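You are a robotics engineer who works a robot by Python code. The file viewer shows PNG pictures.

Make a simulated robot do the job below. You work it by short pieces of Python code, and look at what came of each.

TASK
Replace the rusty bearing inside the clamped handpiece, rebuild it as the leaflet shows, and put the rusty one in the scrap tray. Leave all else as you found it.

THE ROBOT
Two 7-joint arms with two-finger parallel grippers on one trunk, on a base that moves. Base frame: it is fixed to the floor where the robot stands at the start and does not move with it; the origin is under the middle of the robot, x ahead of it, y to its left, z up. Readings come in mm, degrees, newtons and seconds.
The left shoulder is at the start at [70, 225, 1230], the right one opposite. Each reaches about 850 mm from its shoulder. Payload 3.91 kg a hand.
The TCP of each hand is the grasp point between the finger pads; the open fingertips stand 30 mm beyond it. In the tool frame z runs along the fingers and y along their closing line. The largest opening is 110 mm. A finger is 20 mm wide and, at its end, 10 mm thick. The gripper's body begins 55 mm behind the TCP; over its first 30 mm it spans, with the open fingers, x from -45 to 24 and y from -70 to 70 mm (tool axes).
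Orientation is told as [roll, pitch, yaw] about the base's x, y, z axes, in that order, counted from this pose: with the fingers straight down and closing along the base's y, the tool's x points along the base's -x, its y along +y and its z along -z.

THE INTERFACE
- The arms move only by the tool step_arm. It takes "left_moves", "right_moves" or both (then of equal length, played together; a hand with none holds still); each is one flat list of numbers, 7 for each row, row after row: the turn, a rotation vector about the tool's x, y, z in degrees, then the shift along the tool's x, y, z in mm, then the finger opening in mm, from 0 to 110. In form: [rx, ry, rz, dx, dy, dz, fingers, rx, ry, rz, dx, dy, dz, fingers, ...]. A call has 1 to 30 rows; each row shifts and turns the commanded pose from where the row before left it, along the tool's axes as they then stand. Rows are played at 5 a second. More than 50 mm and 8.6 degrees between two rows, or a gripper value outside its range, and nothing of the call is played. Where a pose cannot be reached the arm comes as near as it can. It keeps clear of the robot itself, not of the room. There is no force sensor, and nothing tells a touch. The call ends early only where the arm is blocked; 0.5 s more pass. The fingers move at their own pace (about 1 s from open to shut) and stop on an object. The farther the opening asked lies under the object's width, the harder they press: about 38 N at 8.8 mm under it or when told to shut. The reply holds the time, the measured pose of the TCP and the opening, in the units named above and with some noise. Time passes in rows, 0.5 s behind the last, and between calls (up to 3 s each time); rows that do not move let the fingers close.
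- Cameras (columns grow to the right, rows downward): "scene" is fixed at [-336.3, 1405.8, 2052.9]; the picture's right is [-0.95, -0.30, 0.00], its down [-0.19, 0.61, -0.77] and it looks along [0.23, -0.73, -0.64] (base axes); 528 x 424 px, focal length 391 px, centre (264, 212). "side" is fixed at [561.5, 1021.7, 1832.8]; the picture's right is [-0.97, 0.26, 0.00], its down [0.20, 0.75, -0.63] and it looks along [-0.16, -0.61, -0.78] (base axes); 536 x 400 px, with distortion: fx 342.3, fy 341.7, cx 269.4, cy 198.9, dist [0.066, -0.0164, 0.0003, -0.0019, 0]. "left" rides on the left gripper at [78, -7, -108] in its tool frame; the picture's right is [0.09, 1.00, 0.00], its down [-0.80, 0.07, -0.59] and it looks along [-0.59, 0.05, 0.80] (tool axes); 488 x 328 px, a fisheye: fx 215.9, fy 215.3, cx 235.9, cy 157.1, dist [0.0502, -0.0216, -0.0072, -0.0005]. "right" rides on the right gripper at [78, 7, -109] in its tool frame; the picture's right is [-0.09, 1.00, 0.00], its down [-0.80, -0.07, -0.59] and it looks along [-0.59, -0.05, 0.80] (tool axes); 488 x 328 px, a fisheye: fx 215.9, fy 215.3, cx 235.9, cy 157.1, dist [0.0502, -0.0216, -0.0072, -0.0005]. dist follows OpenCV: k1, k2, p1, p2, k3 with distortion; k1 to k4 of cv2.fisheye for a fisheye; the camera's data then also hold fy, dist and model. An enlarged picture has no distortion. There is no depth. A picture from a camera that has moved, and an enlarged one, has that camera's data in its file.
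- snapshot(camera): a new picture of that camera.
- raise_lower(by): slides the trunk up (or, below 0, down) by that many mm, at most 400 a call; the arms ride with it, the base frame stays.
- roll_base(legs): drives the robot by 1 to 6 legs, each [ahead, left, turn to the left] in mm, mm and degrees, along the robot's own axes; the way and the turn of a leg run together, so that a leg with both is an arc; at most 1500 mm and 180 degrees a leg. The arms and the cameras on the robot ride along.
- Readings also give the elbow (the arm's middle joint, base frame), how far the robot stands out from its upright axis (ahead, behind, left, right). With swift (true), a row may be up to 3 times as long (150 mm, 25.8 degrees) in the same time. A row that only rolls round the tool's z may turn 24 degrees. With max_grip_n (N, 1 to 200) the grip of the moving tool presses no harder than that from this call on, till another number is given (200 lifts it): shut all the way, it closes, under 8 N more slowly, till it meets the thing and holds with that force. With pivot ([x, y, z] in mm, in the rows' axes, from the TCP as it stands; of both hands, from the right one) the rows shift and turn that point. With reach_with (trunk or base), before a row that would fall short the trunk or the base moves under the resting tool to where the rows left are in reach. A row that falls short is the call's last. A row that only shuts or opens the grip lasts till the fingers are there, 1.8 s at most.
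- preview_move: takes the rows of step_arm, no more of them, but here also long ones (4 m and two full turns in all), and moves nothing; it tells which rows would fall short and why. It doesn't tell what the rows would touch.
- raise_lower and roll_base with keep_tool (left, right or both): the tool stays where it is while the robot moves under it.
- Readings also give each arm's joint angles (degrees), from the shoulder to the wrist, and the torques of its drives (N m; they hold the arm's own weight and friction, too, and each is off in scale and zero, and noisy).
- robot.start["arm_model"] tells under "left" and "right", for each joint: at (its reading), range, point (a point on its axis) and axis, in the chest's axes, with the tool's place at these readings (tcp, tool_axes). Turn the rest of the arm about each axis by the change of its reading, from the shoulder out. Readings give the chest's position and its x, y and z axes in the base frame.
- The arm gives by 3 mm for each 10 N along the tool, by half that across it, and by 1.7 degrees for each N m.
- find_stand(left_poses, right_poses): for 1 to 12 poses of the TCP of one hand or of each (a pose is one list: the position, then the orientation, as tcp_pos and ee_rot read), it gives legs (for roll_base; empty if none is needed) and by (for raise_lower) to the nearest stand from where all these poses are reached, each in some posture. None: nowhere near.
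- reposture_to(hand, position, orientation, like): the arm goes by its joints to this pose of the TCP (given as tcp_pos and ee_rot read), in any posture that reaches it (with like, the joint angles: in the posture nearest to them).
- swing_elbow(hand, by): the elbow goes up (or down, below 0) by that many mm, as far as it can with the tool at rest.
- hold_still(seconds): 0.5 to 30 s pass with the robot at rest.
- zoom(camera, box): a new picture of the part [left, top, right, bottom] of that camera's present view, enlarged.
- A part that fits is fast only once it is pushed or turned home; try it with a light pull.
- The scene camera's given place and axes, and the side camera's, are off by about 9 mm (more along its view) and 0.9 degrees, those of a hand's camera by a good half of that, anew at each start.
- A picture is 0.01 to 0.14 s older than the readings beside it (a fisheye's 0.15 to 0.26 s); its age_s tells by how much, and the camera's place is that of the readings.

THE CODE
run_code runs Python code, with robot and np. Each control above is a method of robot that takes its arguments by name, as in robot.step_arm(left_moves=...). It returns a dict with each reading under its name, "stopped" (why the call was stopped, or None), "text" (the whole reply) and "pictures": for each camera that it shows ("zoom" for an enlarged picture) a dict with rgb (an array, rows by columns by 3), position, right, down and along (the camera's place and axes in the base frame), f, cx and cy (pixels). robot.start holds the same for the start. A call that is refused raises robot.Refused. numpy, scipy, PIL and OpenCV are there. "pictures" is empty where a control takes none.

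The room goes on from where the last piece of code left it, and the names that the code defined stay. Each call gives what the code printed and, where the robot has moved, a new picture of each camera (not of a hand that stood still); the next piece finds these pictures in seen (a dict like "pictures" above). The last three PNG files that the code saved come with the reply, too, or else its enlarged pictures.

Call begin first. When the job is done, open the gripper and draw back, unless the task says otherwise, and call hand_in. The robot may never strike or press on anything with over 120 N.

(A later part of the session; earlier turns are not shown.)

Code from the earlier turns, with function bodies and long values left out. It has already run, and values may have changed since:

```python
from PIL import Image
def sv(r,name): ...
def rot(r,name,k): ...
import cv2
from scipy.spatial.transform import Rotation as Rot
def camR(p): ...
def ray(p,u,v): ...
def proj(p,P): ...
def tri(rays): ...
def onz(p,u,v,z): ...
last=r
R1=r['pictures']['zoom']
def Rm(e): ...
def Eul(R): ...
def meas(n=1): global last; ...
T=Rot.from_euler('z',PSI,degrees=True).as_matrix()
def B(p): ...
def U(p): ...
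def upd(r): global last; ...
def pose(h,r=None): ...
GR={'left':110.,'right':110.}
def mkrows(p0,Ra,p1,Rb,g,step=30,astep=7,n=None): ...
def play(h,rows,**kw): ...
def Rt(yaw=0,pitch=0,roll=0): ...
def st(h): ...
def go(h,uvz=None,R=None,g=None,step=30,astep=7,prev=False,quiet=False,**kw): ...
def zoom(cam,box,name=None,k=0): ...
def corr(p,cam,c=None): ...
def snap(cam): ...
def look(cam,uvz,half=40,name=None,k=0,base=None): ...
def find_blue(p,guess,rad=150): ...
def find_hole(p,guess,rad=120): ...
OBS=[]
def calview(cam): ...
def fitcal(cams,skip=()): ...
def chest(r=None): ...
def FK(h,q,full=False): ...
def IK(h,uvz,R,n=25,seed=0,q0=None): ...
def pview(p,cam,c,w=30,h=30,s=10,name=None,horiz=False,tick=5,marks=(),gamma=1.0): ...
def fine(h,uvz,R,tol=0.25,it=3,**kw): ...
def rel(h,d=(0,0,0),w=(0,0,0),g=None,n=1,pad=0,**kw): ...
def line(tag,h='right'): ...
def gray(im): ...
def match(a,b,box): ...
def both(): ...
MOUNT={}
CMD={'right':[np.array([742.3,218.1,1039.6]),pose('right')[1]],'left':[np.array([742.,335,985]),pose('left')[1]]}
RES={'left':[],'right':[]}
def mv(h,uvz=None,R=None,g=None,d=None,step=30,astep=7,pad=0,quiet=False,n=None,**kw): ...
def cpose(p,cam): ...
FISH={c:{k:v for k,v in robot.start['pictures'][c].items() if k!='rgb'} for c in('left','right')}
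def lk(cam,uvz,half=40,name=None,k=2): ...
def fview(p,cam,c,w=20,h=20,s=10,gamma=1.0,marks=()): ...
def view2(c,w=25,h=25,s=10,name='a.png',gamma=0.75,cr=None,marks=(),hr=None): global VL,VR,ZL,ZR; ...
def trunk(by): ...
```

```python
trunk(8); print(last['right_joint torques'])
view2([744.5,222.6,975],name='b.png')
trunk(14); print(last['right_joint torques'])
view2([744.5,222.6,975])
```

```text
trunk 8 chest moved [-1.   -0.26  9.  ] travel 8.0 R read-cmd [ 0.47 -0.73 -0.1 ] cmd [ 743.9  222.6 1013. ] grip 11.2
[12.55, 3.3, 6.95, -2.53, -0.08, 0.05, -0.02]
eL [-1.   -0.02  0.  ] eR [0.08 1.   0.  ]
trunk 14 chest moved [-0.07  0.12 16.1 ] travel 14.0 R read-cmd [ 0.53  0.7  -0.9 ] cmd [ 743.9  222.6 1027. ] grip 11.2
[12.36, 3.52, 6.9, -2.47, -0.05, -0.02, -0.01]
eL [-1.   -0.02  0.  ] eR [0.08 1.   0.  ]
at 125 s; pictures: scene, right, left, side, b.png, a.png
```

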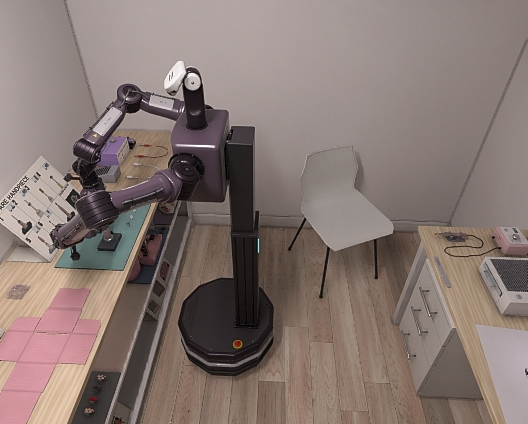

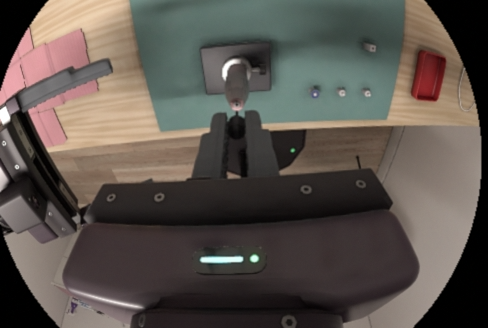

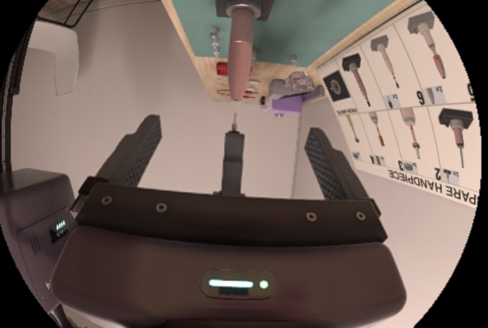

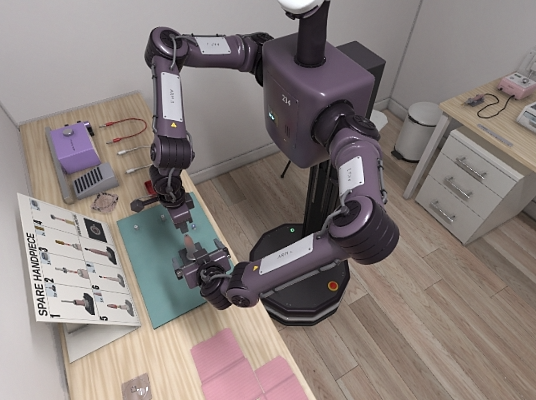

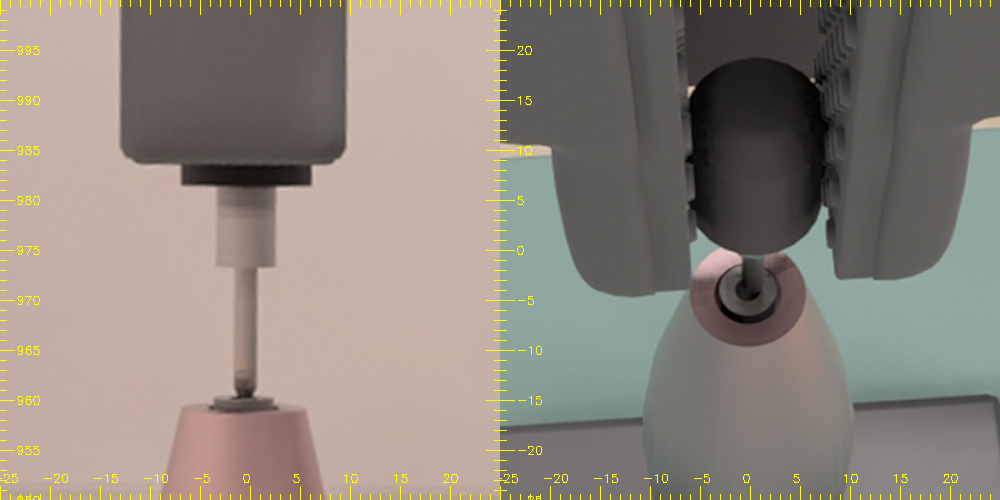

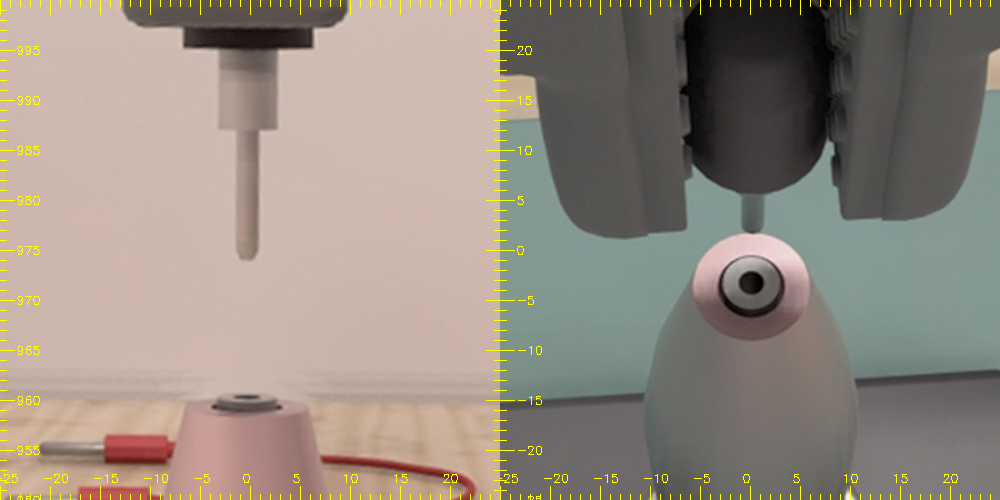

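```python
AX=np.array([744.3,222.7])
mv('right',d=[0,0,15])
mv('right',[778.4,10.4,1042])
mv('left',[790,340,930],Rt(-90,-54))
mv('right',[778.4,10.4,920])
mv('right',[778.4,10.4,897],step=8)
view2([778.4,10.4,840],w=15,h=20,s=14)
```

```text
right cmd [ 743.9  222.6 1042. ] [   0.    0. -180.] read-cmd [ 1.91 -1.52 -0.  ] [ 0.   0.3 -0. ] grip 11.2 chest z 1286.1
right cmd [ 778.4   10.4 1042. ] [   0.    0. -180.] read-cmd [ 1.45  1.5  -0.8 ] [-0.   0.3  0.1] grip 11.2 chest z 1284.1
time_s: 129.1
left_tcp_pos: [644.7, 517.3, 986.3]
left_ee_rot: [0.0, -57.8, -75.3]
left_grip_width: 109.8
left_joint angles: [-65.4, 141.0, 11.2, 93.2, 33.9, 42.0, 82.2]
left_joint torques: [14.73, 2.37, 5.46, -2.25, 1.51, 0.09, -0.01]
left_elbow: [384.3, 700.0, 1364.3]
left hand out of reach, approached as far as the arm can: row 2 (row 2: joint 1 at its end (1 is at the shoulder); short by 18.0 mm and 1.0 degrees)
right_tcp_pos: [750.9, 208.9, 1041.5]
right_ee_rot: [0.0, -0.1, -165.3]
right_grip_width: 11.2
right_joint angles: [117.3, 27.7, -125.3, 93.6, -66.6, 22.5, -27.0]
right_joint torques: [13.03, 0.13, 7.3, -2.27, -0.02, -0.01, 0.02]
right_elbow: [599.7, -29.6, 1399.2]
left joints allow a turn about the tool's z of: [260.0, -90.0]
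trunk travel left (down, up): [-780.0, 160.0]
robot x, y, heading: [204.1, 226.9, 14.7]
stands out: [626.0, 265.0, 485.0, 428.0]
chest position: [210.5, 231.2, 1284.6]
chest axes: [[0.9674, 0.2532, -0.0045], [-0.2532, 0.9674, -0.0005], [0.0042, 0.0016, 1.0]]
left cmd [790. 340. 930.] [ -0. -54. -90.] read-cmd [-35.13  -3.23  56.3 ] [-3.8 -0.   0. ] grip 109.8 chest z 1284.6
right cmd [778.4  10.4 920. ] [   0.    0. -180.] read-cmd [ 0.27  0.15 -1.1 ] [ 0.   0.2 -0. ] grip 11.2 chest z 1284.5
right cmd [778.4  10.4 897. ] [   0.    0. -180.] read-cmd [ 1.79  1.61 -0.6 ] [-0.   0.2  0.2] grip 11.2 chest z 1284.5
eL [-1.    0.02  0.  ] eR [0.08 1.   0.  ]
at 133 s; pictures: scene, right, left, side, a.png
```

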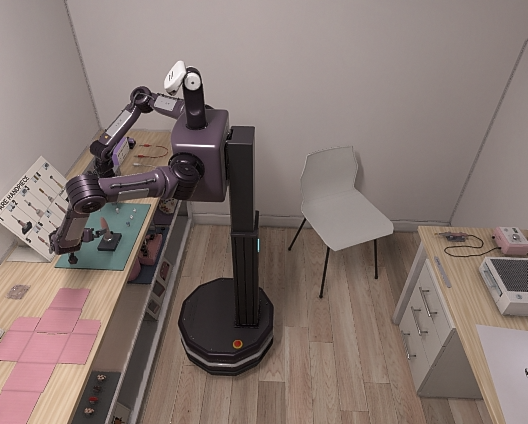

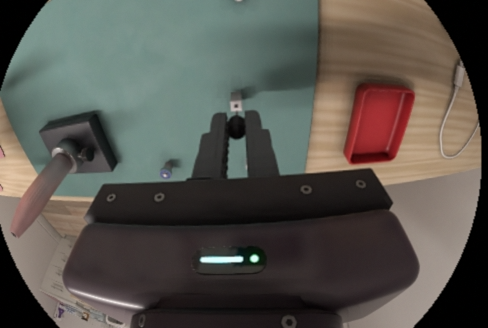

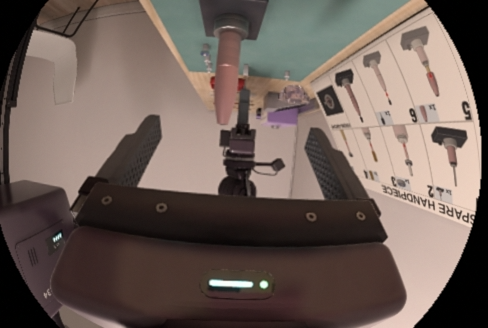

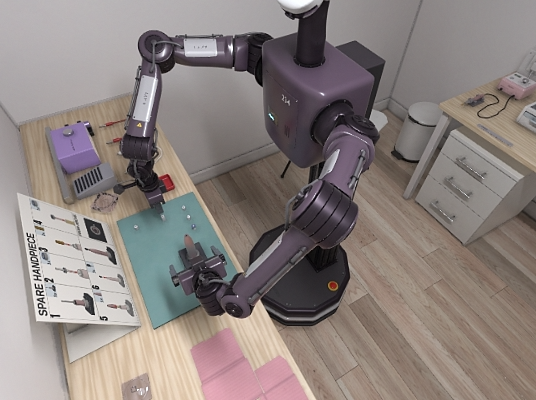

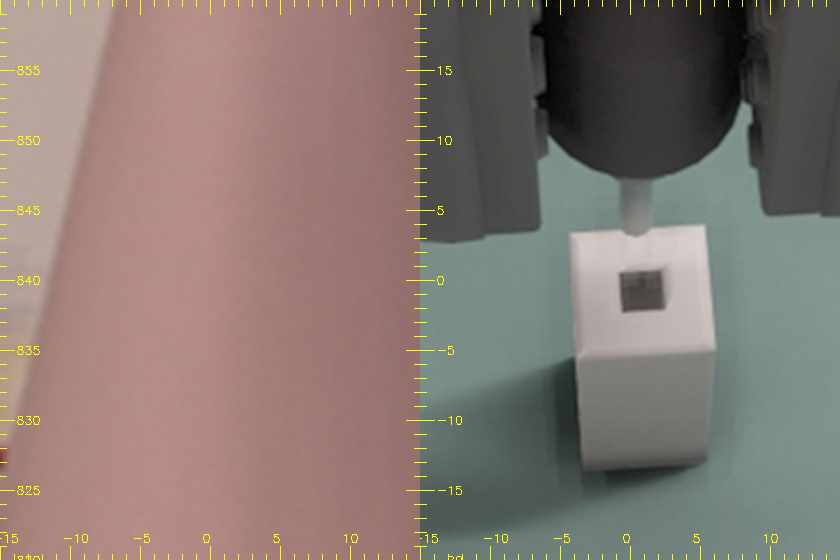

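```python
def resync(h,n=4):
    # estimate the commanded pose from readings over a few tiny moves
    ps=[];rs=[]
    for i in range(n):
        for sgn in(1,-1):
            R=pose(h)[1]; d=np.array([0,0,2.*sgn])
            play(h,[[0,0,0,*(R.T@d),GR[h]]])
            ps.append(U(pose(h)[0])-(np.array([0,0,2.]) if sgn>0 else 0)); rs.append(pose(h)[1])
    CMD[h]=[np.mean(ps,0),Rot.from_matrix(rs).mean().as_matrix()]; print('resync',h,CMD[h][0],np.std(ps,0),Eul(T.T@CMD[h][1]))
r=upd(robot.swing_elbow(hand='left',by=-150)); print(r['text']); st('left')
resync('left',3)
```

```text
time_s: 133.2
left_tcp_pos: [644.4, 517.3, 986.7]
left_ee_rot: [0.0, -57.9, -75.3]
left_grip_width: 109.8
left_joint angles: [-65.7, 140.9, 11.4, 93.0, 33.8, 42.0, 82.1]
left_joint torques: [14.58, 2.66, 5.25, -2.37, 1.59, 0.16, 0.03]
left_elbow: [384.4, 701.3, 1359.5]
left hand out of reach, approached as far as the arm can: row 1
right_tcp_pos: [751.7, 209.4, 896.7]
right_ee_rot: [0.0, -0.3, -165.3]
right_grip_width: 11.2
right_joint angles: [98.2, 24.6, -127.4, 84.6, -56.6, 10.4, -29.4]
right_joint torques: [13.54, 0.54, 6.79, -0.94, -0.13, 0.03, 0.0]
right_elbow: [627.9, -9.2, 1312.0]
trunk travel left (down, up): [-780.0, 160.0]
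robot x, y, heading: [204.1, 226.9, 14.7]
stands out: [627.0, 265.0, 485.0, 415.0]
chest position: [211.3, 231.7, 1284.5]
chest axes: [[0.9674, 0.2532, -0.0047], [-0.2532, 0.9674, -0.0007], [0.0044, 0.0019, 1.0]]
left uvz [754.58 336.85 986.7 ] rpy [ -0.  -57.9 -90. ] grip 109.8 j [-65.7, 140.9, 11.4, 93.0, 33.8, 42.0, 82.1] elb [ 549.78  580.8  1359.5 ]
resync left [756.76 335.65 987.17] [0.35 0.7  0.84] [  0.02 -57.88 -89.98]
at 137 s; pictures: scene, side
```

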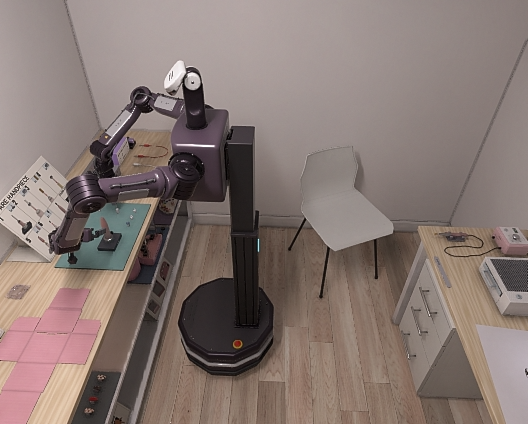

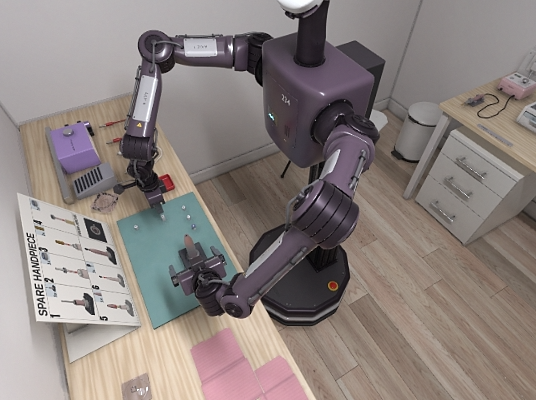

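```python
mv('right',d=[0,0,25])
go('left',[660,540,1120],Rt(-90,-54),prev=True)
r=mv('left',[660,540,1120],Rt(-90,-54)); st('left')
s=IK('left',[660,540,1120],Rt(-90,-54),q0=np.array([66,62,-83,94,-47,34,36.]))
s2=IK('left',[790,340,930],Rt(-90,-54),q0=np.array([66,62,-83,94,-47,34,36.]))
```

```text
right cmd [778.4  10.4 922. ] [   0.    0. -180.] read-cmd [ 1.3  -0.64  0.8 ] [ 0.   0.2 -0. ] grip 11.2 chest z 1286.1
every row is in reach
left cmd [ 660.  540. 1120.] [ -0. -54. -90.] read-cmd [ 1.72  1.3  -0.5 ] [-0.2  -0.35 -0.01] grip 109.8 chest z 1283.8
left uvz [ 661.72  541.3  1119.5 ] rpy [  0.6 -54.2 -90.5] grip 109.8 j [-14.0, 128.9, -31.6, 101.0, 25.7, 72.1, 71.8] elb [ 386.67  631.76 1456.5 ]
[ 137.   85. -136.   91.  -84.   58.    8.] margin 0.0 elbow [ 366.  690. 1304.]
[ 67.  51. -88.  75. -47.  40.  29.] margin 37.0 elbow [ 516.  613. 1205.]
at 140 s; pictures: scene, right, left, side
```

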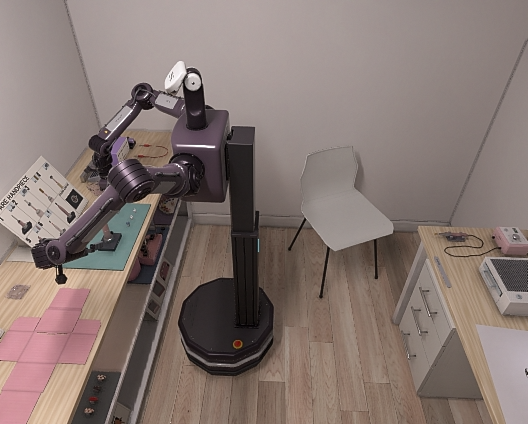

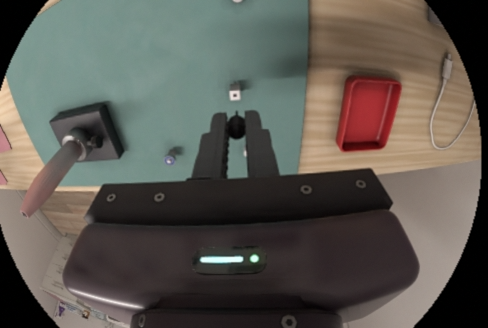

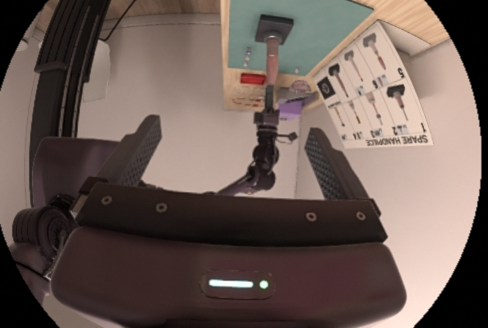

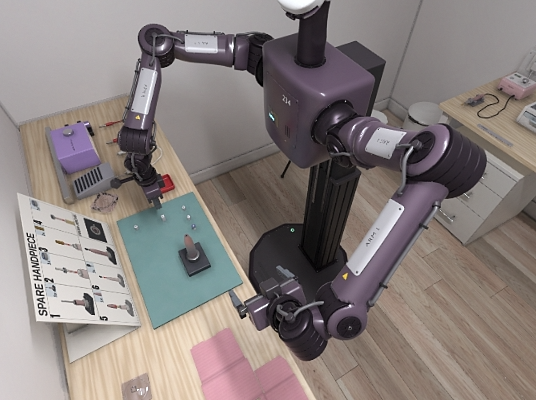

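```python
s=IK('left',[700,460,1020],Rt(-90,-54),q0=np.array([66,62,-83,94,-47,34,36.]))
r=upd(robot.reposture_to(hand='left',position=list(B([700,460,1020])),orientation=list(Eul(Rt(-90,-54))),like=[float(x) for x in s[0]])); st('left')
CMD['left']=[np.array([700,460,1020.]),Rt(-90,-54)]
go('left',[790,345,930],Rt(-90,-54),prev=True)
mv('left',[790,345,930]); st('left')
mv('right',[778.4,10.9,893],step=8)
view2([778.4,10.9,838],w=15,h=20,s=14)
```

```text
[ 77.  78. -90.  94. -59.  48.  23.] margin 25.0 elbow [ 406.  682. 1266.]
left uvz [ 699.51  459.95 1019.2 ] rpy [  0.1 -53.9 -89.8] grip 109.8 j [73.7, 79.2, -86.1, 95.4, -59.1, 47.0, 23.6] elb [ 399.95  684.72 1265.5 ]
every row is in reach
left cmd [790. 345. 930.] [ -0. -54. -90.] read-cmd [ 1.58  1.26 -0.8 ] [-0.1 -0.   0.1] grip 109.8 chest z 1283.3
left uvz [791.58 346.26 929.2 ] rpy [  0.  -54.1 -89.9] grip 109.8 j [66.5, 52.2, -86.8, 76.1, -48.0, 39.4, 28.5] elb [ 510.74  617.2  1208.1 ]
right cmd [778.4  10.9 893. ] [   0.    0. -180.] read-cmd [ 1.5   1.19 -0.2 ] [-0.   0.2  0.2] grip 11.2 chest z 1283.3
eL [-1.    0.02  0.  ] eR [0.08 1.   0.  ]
at 147 s; pictures: scene, right, left, side, a.png
```

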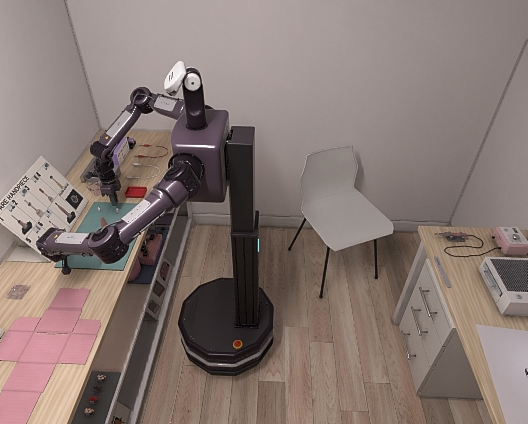

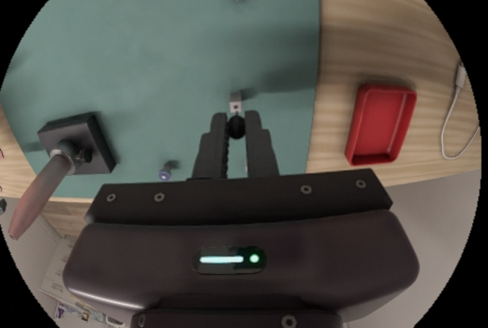

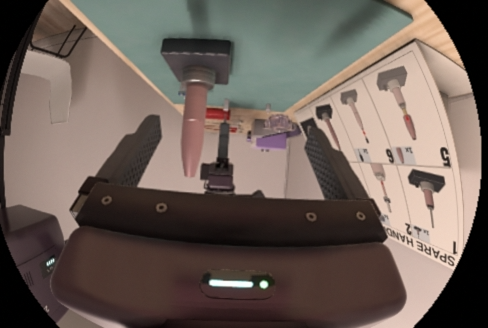

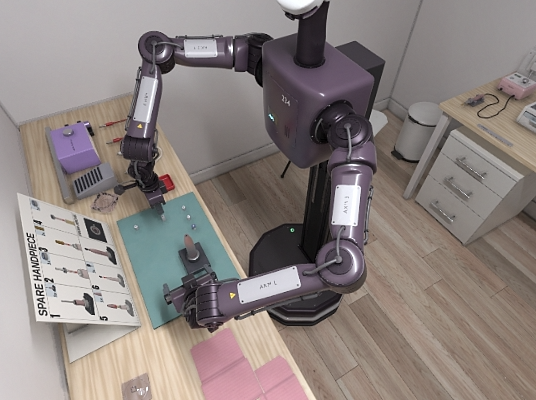

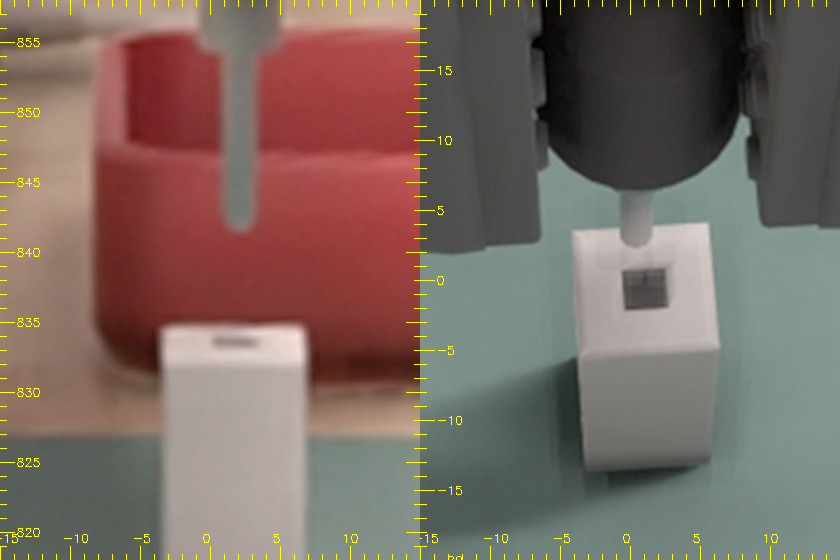

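```python
mv('right',d=[0.35,0.6,-5.5])
view2([778.4,10.9,836],w=10,h=12,s=22)
```

```text
right cmd [778.75  11.5  887.5 ] [   0.    0. -180.] read-cmd [0.56 0.33 1.4 ] [-0.   0.2  0.2] grip 11.2 chest z 1284.9
eL [-1.    0.02  0.  ] eR [0.07 1.   0.  ]
at 148 s; pictures: scene, right, side, a.png
```

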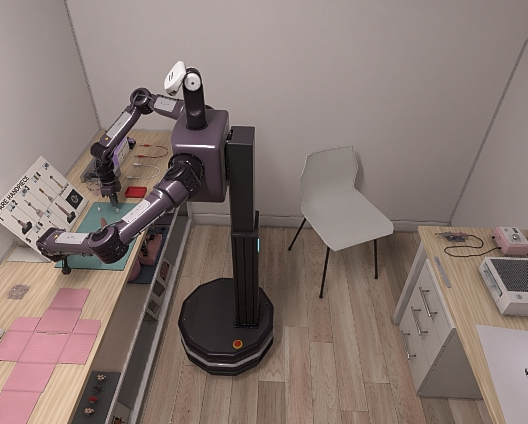

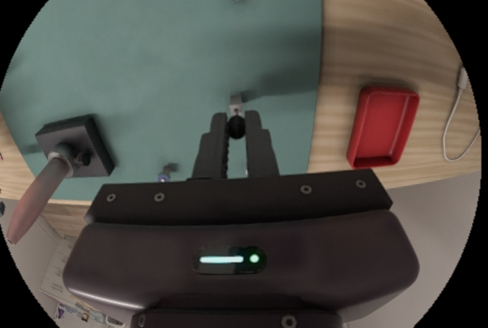

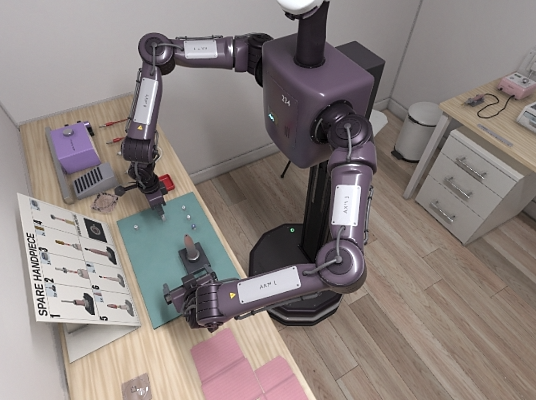

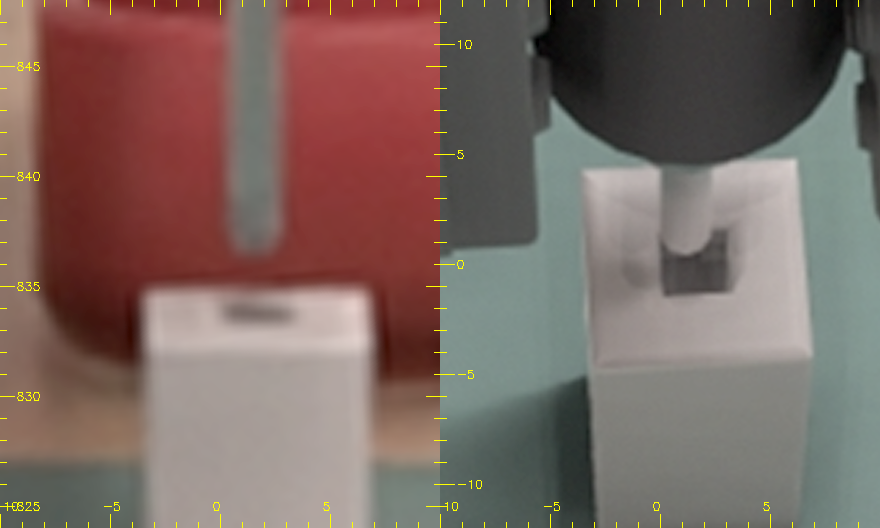

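```python
mv('right',d=[0,0.45,0])
view2([778.4,10.9,836],w=10,h=12,s=22)
```

```text
right cmd [778.75  11.95 887.5 ] [   0.    0. -180.] read-cmd [0.78 0.34 0.2 ] [-0.1  0.2 -0.1] grip 11.2 chest z 1284.9
eL [-1.    0.02  0.  ] eR [0.07 1.   0.  ]
at 149 s; pictures: scene, side, a.png
```

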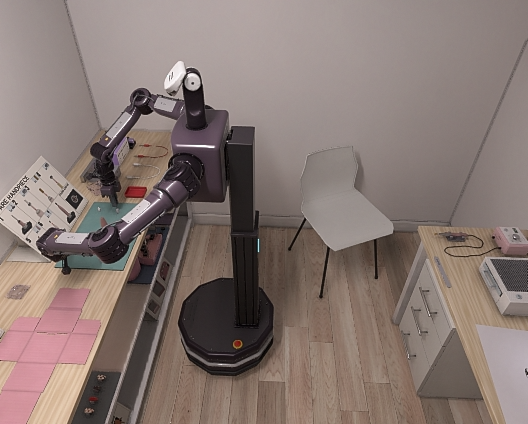

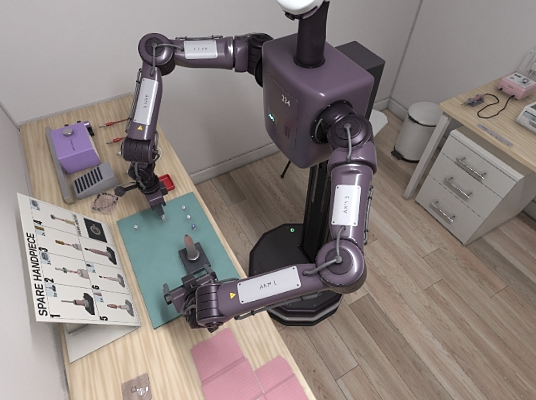

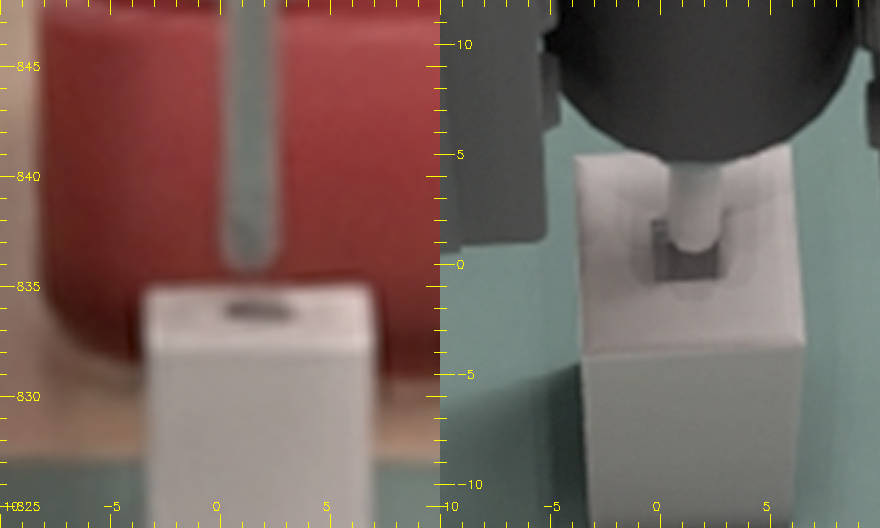

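```python
trunk(-5); print(last['right_joint torques'])
view2([778.4,10.9,838],w=12,h=16,s=18)
```

```text
trunk -5 chest moved [-0.36  0.2  -3.5 ] travel -5.0 R read-cmd [ 1.99 -0.6   0.3 ] cmd [778.75  11.95 882.5 ] grip 11.2
[13.41, -0.05, 6.63, -0.94, -0.12, 0.06, 0.02]
eL [-1.    0.02  0.  ] eR [0.07 1.   0.  ]
at 150 s; pictures: scene, right, left, side, a.png
```

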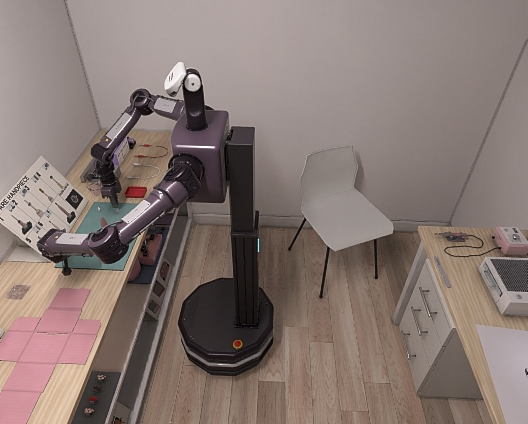

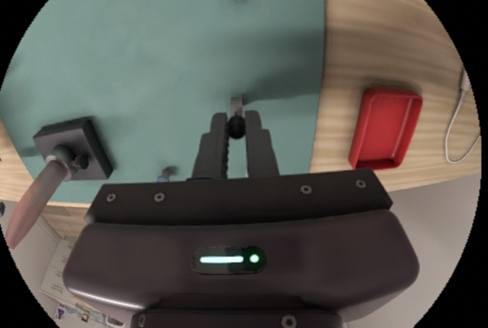

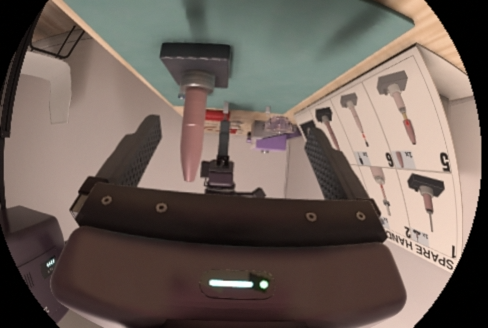

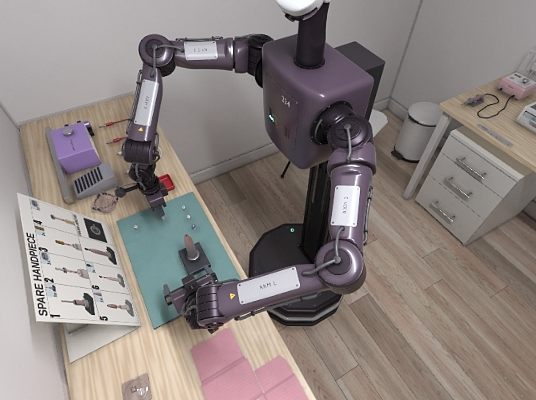

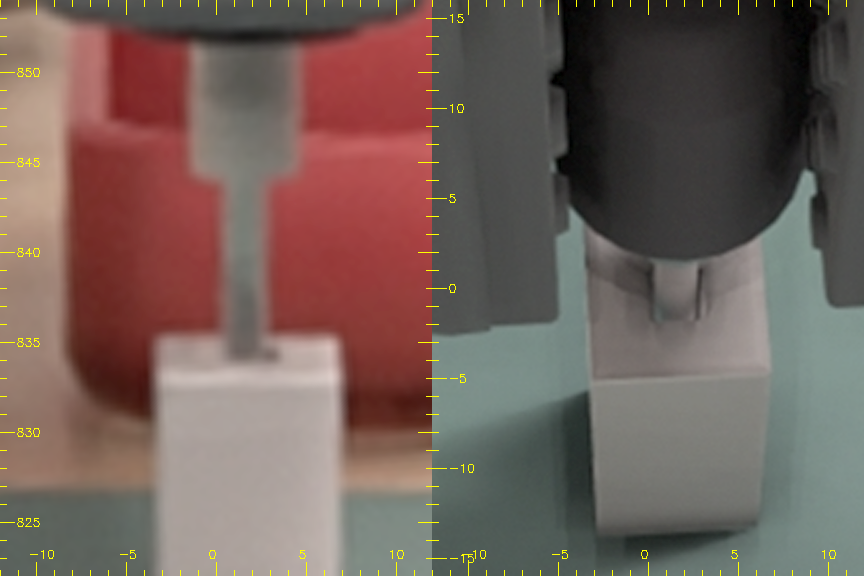

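```python
trunk(-5); print(last['right_joint torques'])
trunk(-4.5); print(last['right_joint torques'])
view2([778.4,10.9,842],w=12,h=16,s=18)
```

```text
trunk -5 chest moved [-0.74  0.71 -4.2 ] travel -5.0 R read-cmd [ 1.81  0.69 -0.9 ] cmd [778.75  11.95 877.5 ] grip 11.2
[13.91, 0.14, 6.74, -0.43, -0.05, 0.02, 0.08]
trunk -4.5 chest moved [ 0.89 -0.54 -6.6 ] travel -5.0 R read-cmd [ 0.78 -0.07 -0.2 ] cmd [778.75  11.95 873.  ] grip 11.2
[13.21, -0.29, 6.55, -0.8, -0.13, -0.03, -0.01]
eL [-1.    0.02  0.  ] eR [0.07 1.   0.  ]
at 153 s; pictures: scene, right, left, side, a.png
```

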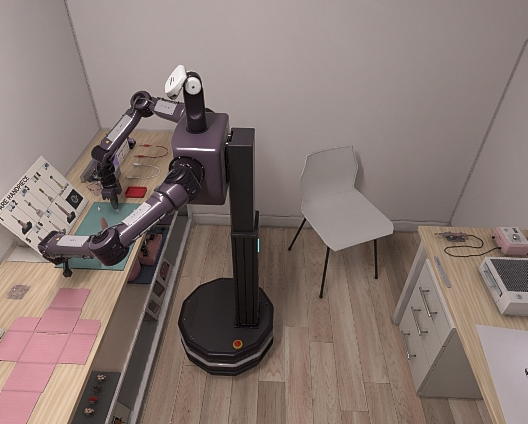

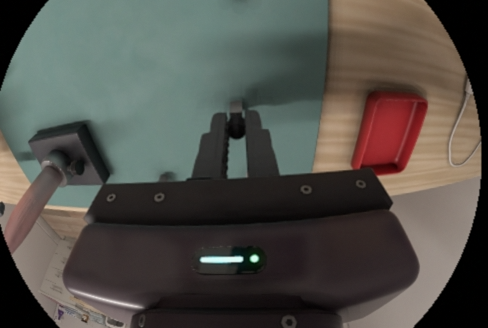

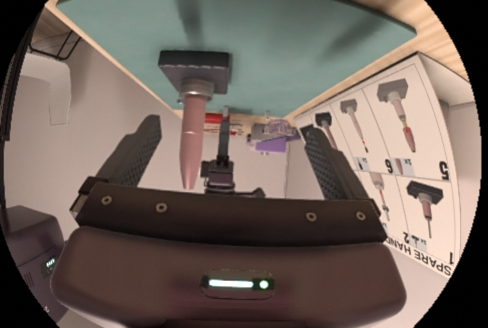

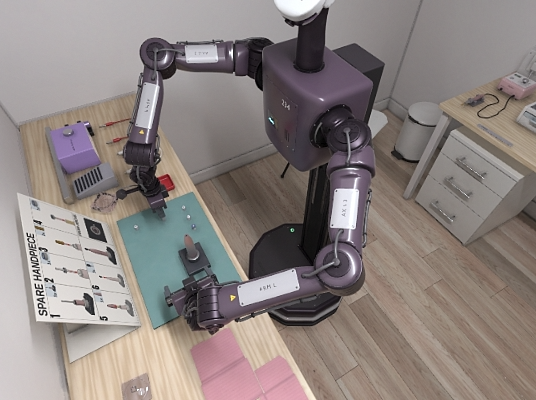

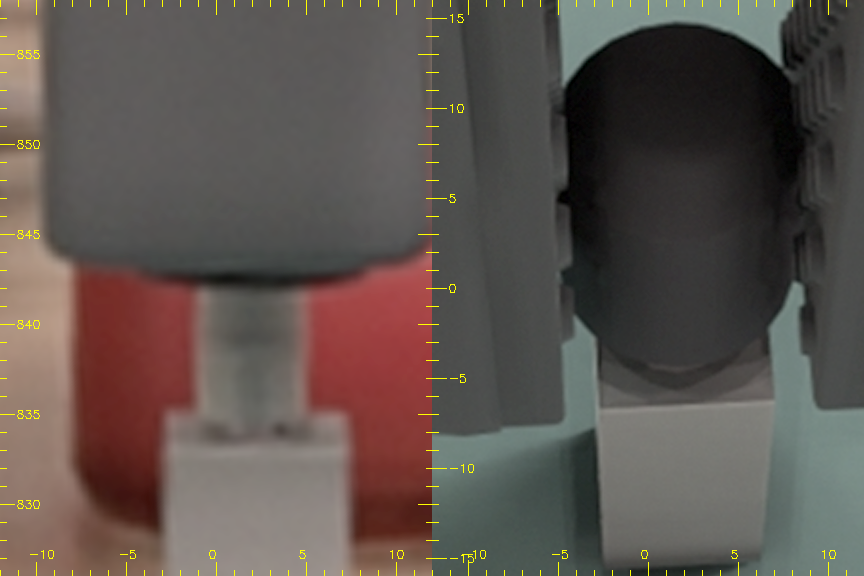

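```python
BITP=CMD['right'][0].copy()
mv('right',g=26); meas()
trunk(15)
mv('right',d=[0,0,40],step=15)
view2([778.4,10.9,848],w=15,h=22,s=12,name='b.png')
mv('right',[778.75,12,1015],g=42)
mv('left',[745,350,915],Rt(-90,-58))
mv('right',[744,222.6,1015])
mv('right',[744,222.6,960],step=12)
view2([744,222.6,925],w=28,h=35,s=9)
```

```text
right cmd [778.75  11.95 873.  ] [   0.    0. -180.] read-cmd [ 1.03  0.89 -0.5 ] [-0.  -0.3 -0. ] grip 26.8 chest z 1270.6
trunk 15 chest moved [ 1.    0.26 16.1 ] travel 15.0 R read-cmd [ 0.01  0.13 -0.7 ] cmd [778.75  11.95 888.  ] grip 26.8
right cmd [778.75  11.95 928.  ] [   0.    0. -180.] read-cmd [-0.03  1.59 -0.3 ] [ 0.  -0.3  0.1] grip 26.8 chest z 1286.6
eL [-1.    0.02  0.  ] eR [0.07 1.   0.  ]
right cmd [ 778.75   12.   1015.  ] [   0.    0. -180.] read-cmd [-1.32 -1.43  0.8 ] [-0.  -0.2 -0. ] grip 41.5 chest z 1284.4
left cmd [745. 350. 915.] [ -0. -58. -90.] read-cmd [ 1.22 -1.24  0.8 ] [-0.   -0.21  0.24] grip 109.8 chest z 1284.5
right cmd [ 744.   222.6 1015. ] [   0.    0. -180.] read-cmd [-1.1   0.79 -0.4 ] [-0.1 -0.2  0.1] grip 41.5 chest z 1283.9
right cmd [744.  222.6 960. ] [   0.    0. -180.] read-cmd [-0.09 -0.09 -0.4 ] [0.2 0.1 0.1] grip 41.5 chest z 1284.5
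eL [-1.   -0.01  0.  ] eR [0.08 1.   0.  ]
at 163 s; pictures: scene, right, left, side, b.png, a.png
```

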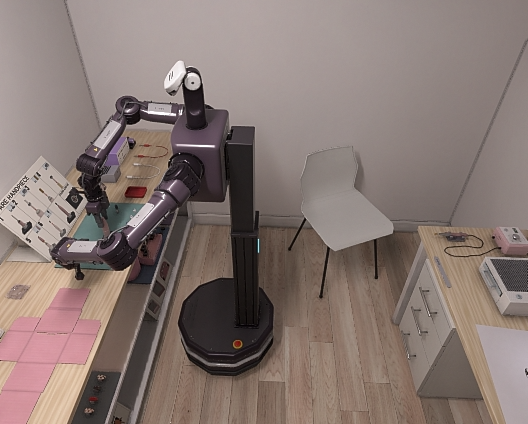

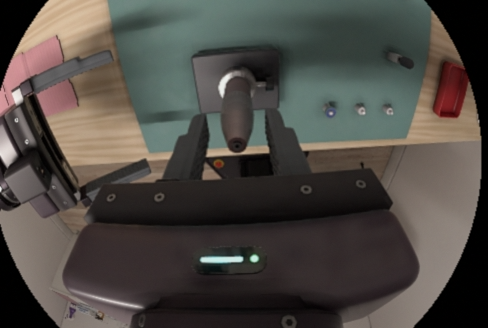

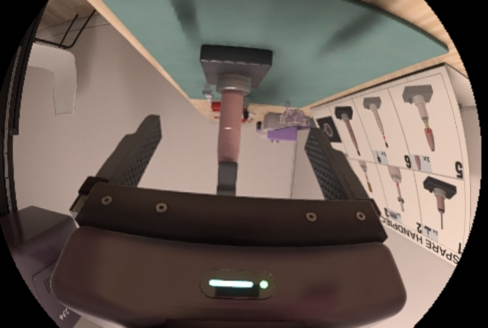

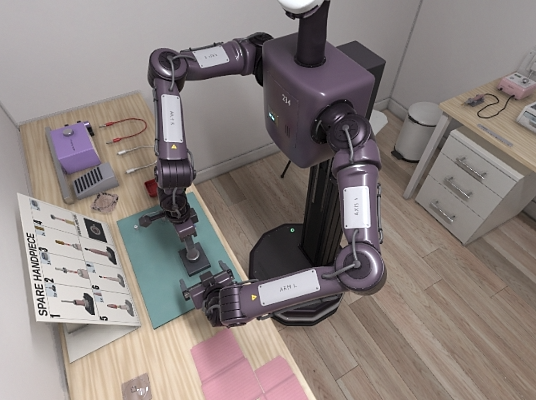

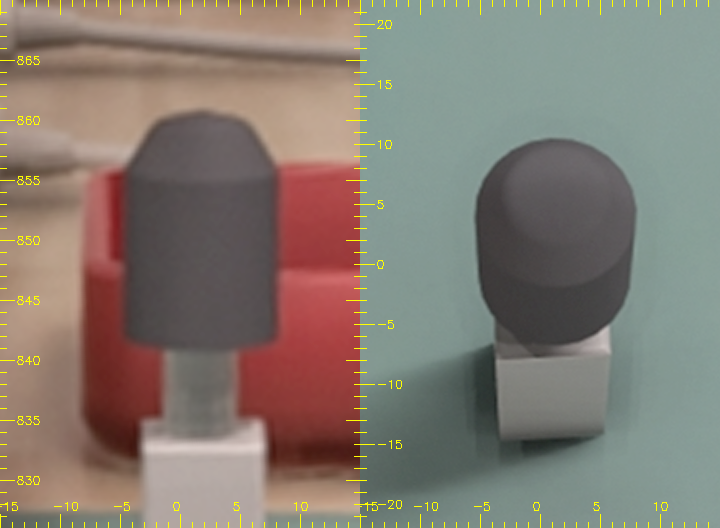

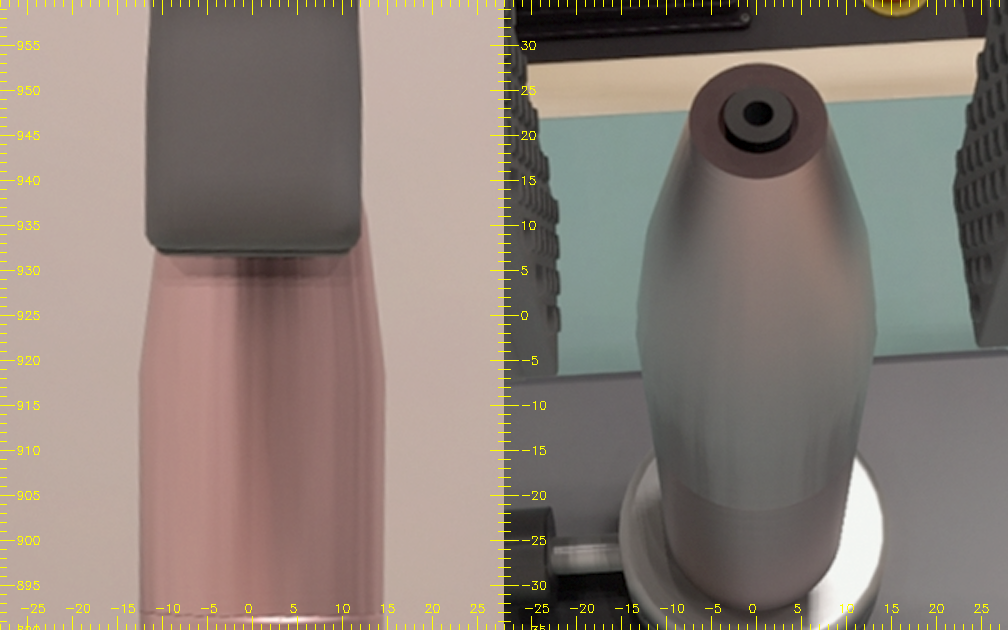

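```python
mv('right',[743.4,222.3,930],step=10)
view2([744,222.6,905],w=25,h=25,s=10,name='b.png')
mv('right',g=0,max_grip_n=30); meas(2); print(last['right_grip_width'],last['right_joint torques'])
def tq(n=4,h='right'):
    o=meas(n); return np.mean([x[h+'_joint torques'] for x in o],0)
t0=tq(); print(t0)
view2([744,222.6,895],w=25,h=20,s=10,name='c.png')
trunk(2); print(tq()-t0)
view2([744,222.6,895],w=25,h=20,s=10,name='a.png')
```

```text
right cmd [743.4 222.3 930. ] [   0.    0. -180.] read-cmd [1.   0.08 1.1 ] [0.2 0.1 0.1] grip 41.5 chest z 1284.5
eL [-1.   -0.01  0.  ] eR [0.09 1.   0.  ]
right cmd [743.4 222.3 930. ] [   0.    0. -180.] read-cmd [ 1.14 -0.16  1.5 ] [0.1 0.1 0.1] grip 26.3 chest z 1284.2
26.3 [12.92, 1.58, 5.87, -1.5, 0.14, -0.05, 0.06]
[12.67  1.83  6.37 -1.39  0.13 -0.1   0.04]
eL [-1.   -0.01  0.  ] eR [0.09 1.   0.  ]
trunk 2 chest moved [1.24 0.4  1.8 ] travel 2.0 R read-cmd [ 1.14 -0.16 -0.5 ] cmd [743.4 222.3 932. ] grip 26.3
[ 1.14 -0.97  1.73  0.62 -0.32  0.41 -0.  ]
eL [-1.   -0.01  0.  ] eR [0.09 1.   0.  ]
at 173 s; pictures: scene, right, side, b.png, c.png, a.png
```

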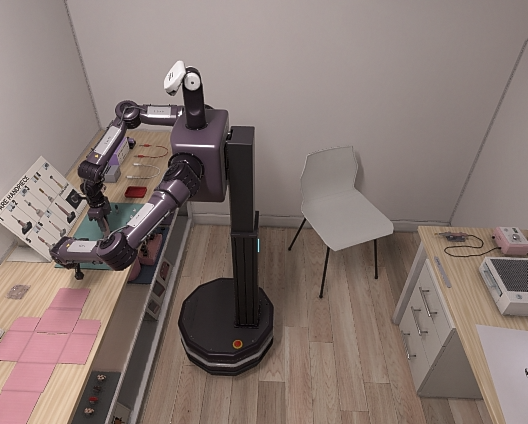

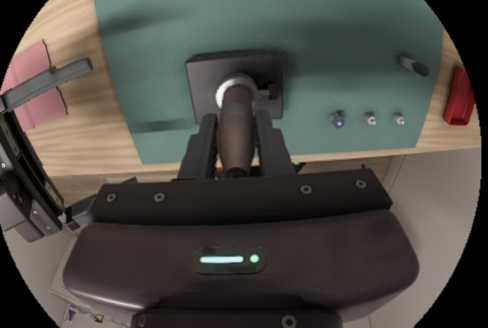

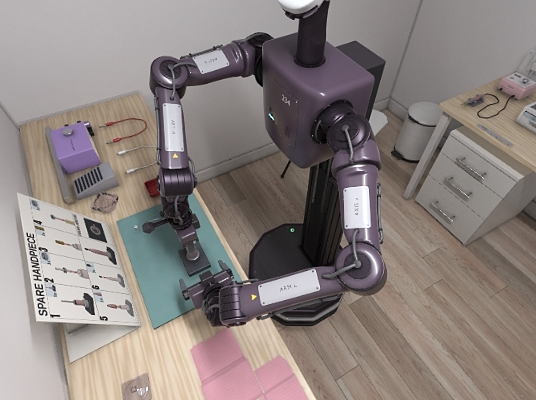

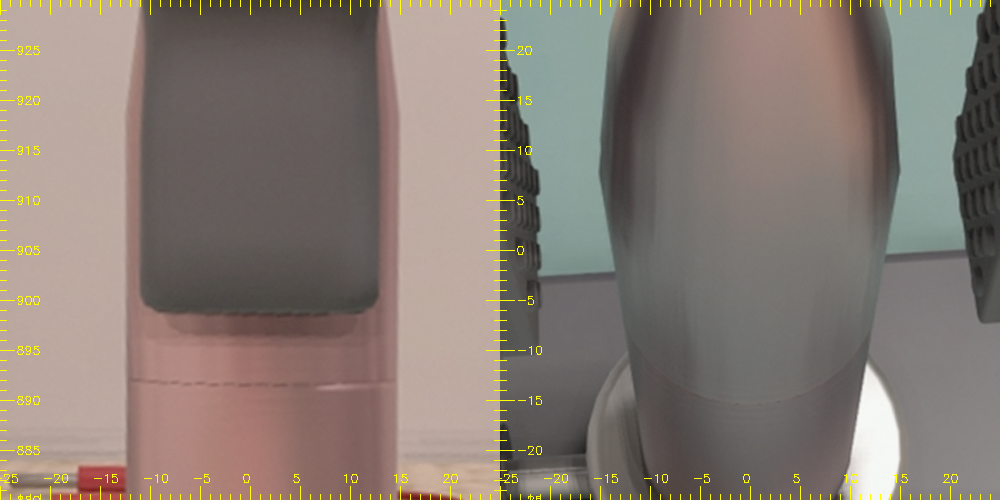

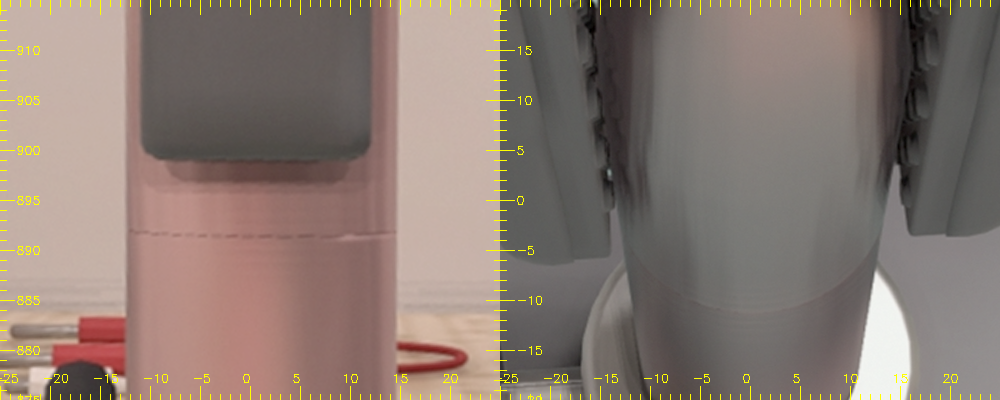

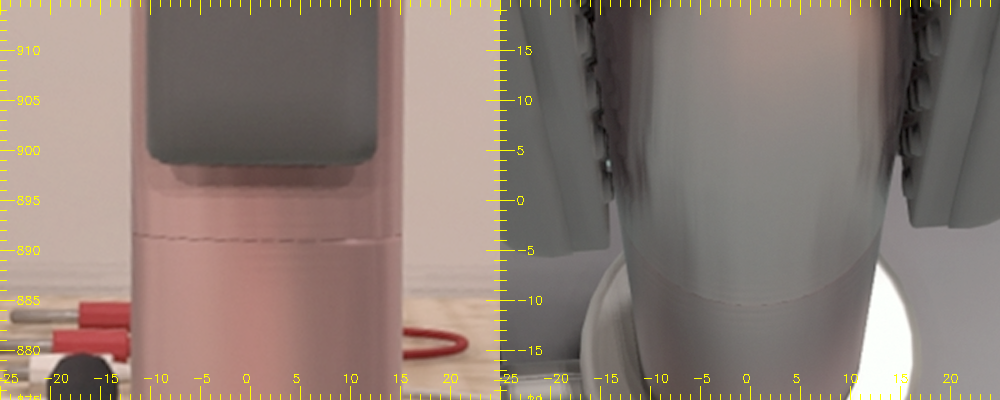

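```python
trunk(-2); t0=tq()
YAW=-180
def turn(dy,dz=0,astep=6,**kw):
    global YAW
    YAW+=dy
    return mv('right',R=Rt(YAW),d=[0,0,dz],astep=astep,**kw)
for i in range(4):
    turn(5); print(tq(2)-t0)
view2([744,222.6,895],w=25,h=20,s=10,name='a.png')
```

```text
trunk -2 chest moved [-0.29  0.49  0.9 ] travel -2.0 R read-cmd [ 1.14 -0.16  1.5 ] cmd [743.4 222.3 930. ] grip 26.3
right cmd [743.4 222.3 930. ] [   0.    0. -175.] read-cmd [ 0.85 -0.09  1.4 ] [ 0.1   0.01 -0.2 ] grip 26.3 chest z 1286.9
[-1.75 -0.33 -0.79  1.02 -0.14  0.21 -0.09]
right cmd [743.4 222.3 930. ] [   0.    0. -170.] read-cmd [ 0.85 -0.09  1.4 ] [ 0.   0.  -0.4] grip 25.8 chest z 1286.8
[-0.38 -0.52 -0.15 -0.15 -0.12  0.02 -0.03]
right cmd [743.4 222.3 930. ] [   0.    0. -165.] read-cmd [ 1.17 -0.07  1.4 ] [ 0.08 -0.29 -0.3 ] grip 25.6 chest z 1285.5
[-1.36 -0.73 -0.91  1.47 -1.09  0.54 -0.1 ]
right cmd [743.4 222.3 930. ] [   0.    0. -160.] read-cmd [ 0.06  0.43 -0.3 ] [ 0.04 -0.41 -0.3 ] grip 25.6 chest z 1285.5
[-1.38 -0.02 -1.4   0.99 -1.26  0.43 -0.2 ]
eL [-1.   -0.01  0.  ] eR [-0.26  0.97  0.  ]
at 184 s; pictures: scene, right, side, a.png
```

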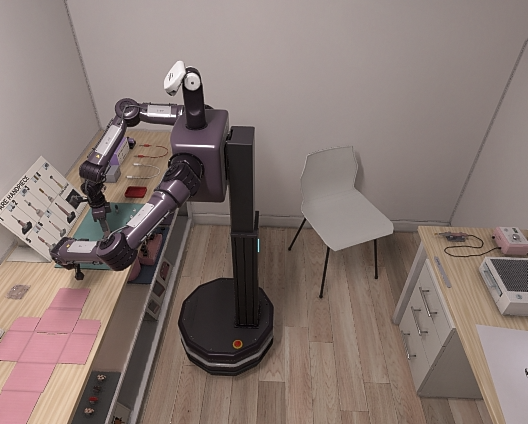

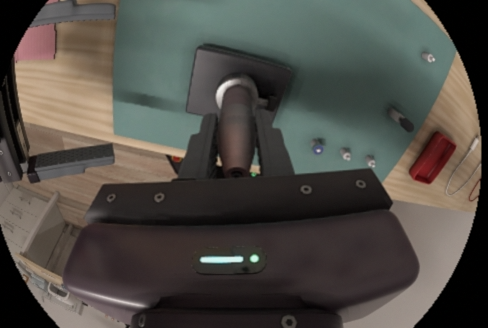

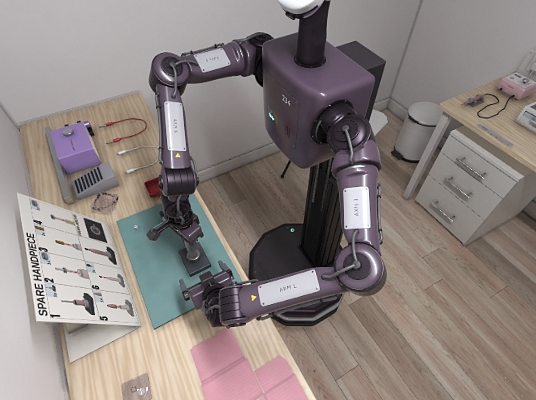

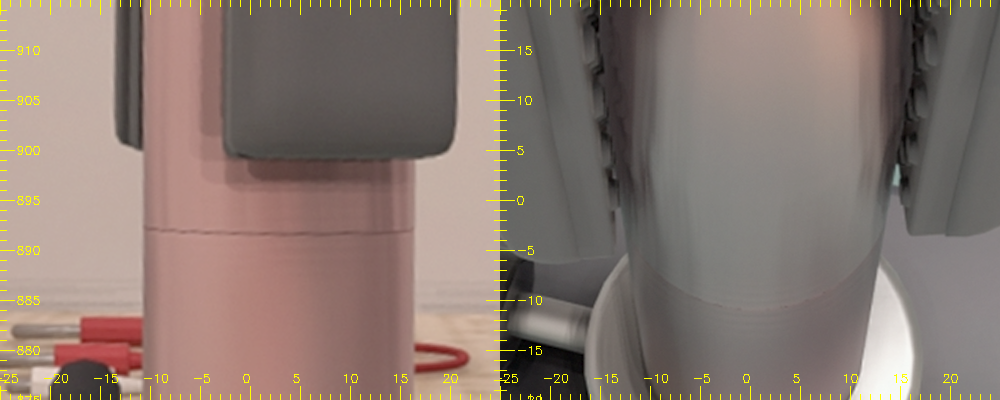

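```python
zb2=lk('left',[744,222.6,840],60)
a=pview(zb2,'left',[744,222.6,840],60,50,5,gamma=0.75)
zr2=lk('right',[744,222.6,825],80)
b=pview(zr2,'right',[744,222.6,824],70,50,5,horiz=True,gamma=0.75,tick=10)
c=pview(R1,'right',[744,222.6,824],70,50,5,horiz=True,gamma=0.75,tick=10)
Image.fromarray(np.hstack([a['im'],b['im']])).save('a.png'); Image.fromarray(c['im']).save('b.png')
```

```text
at 184 s; pictures: a.png, b.png
```

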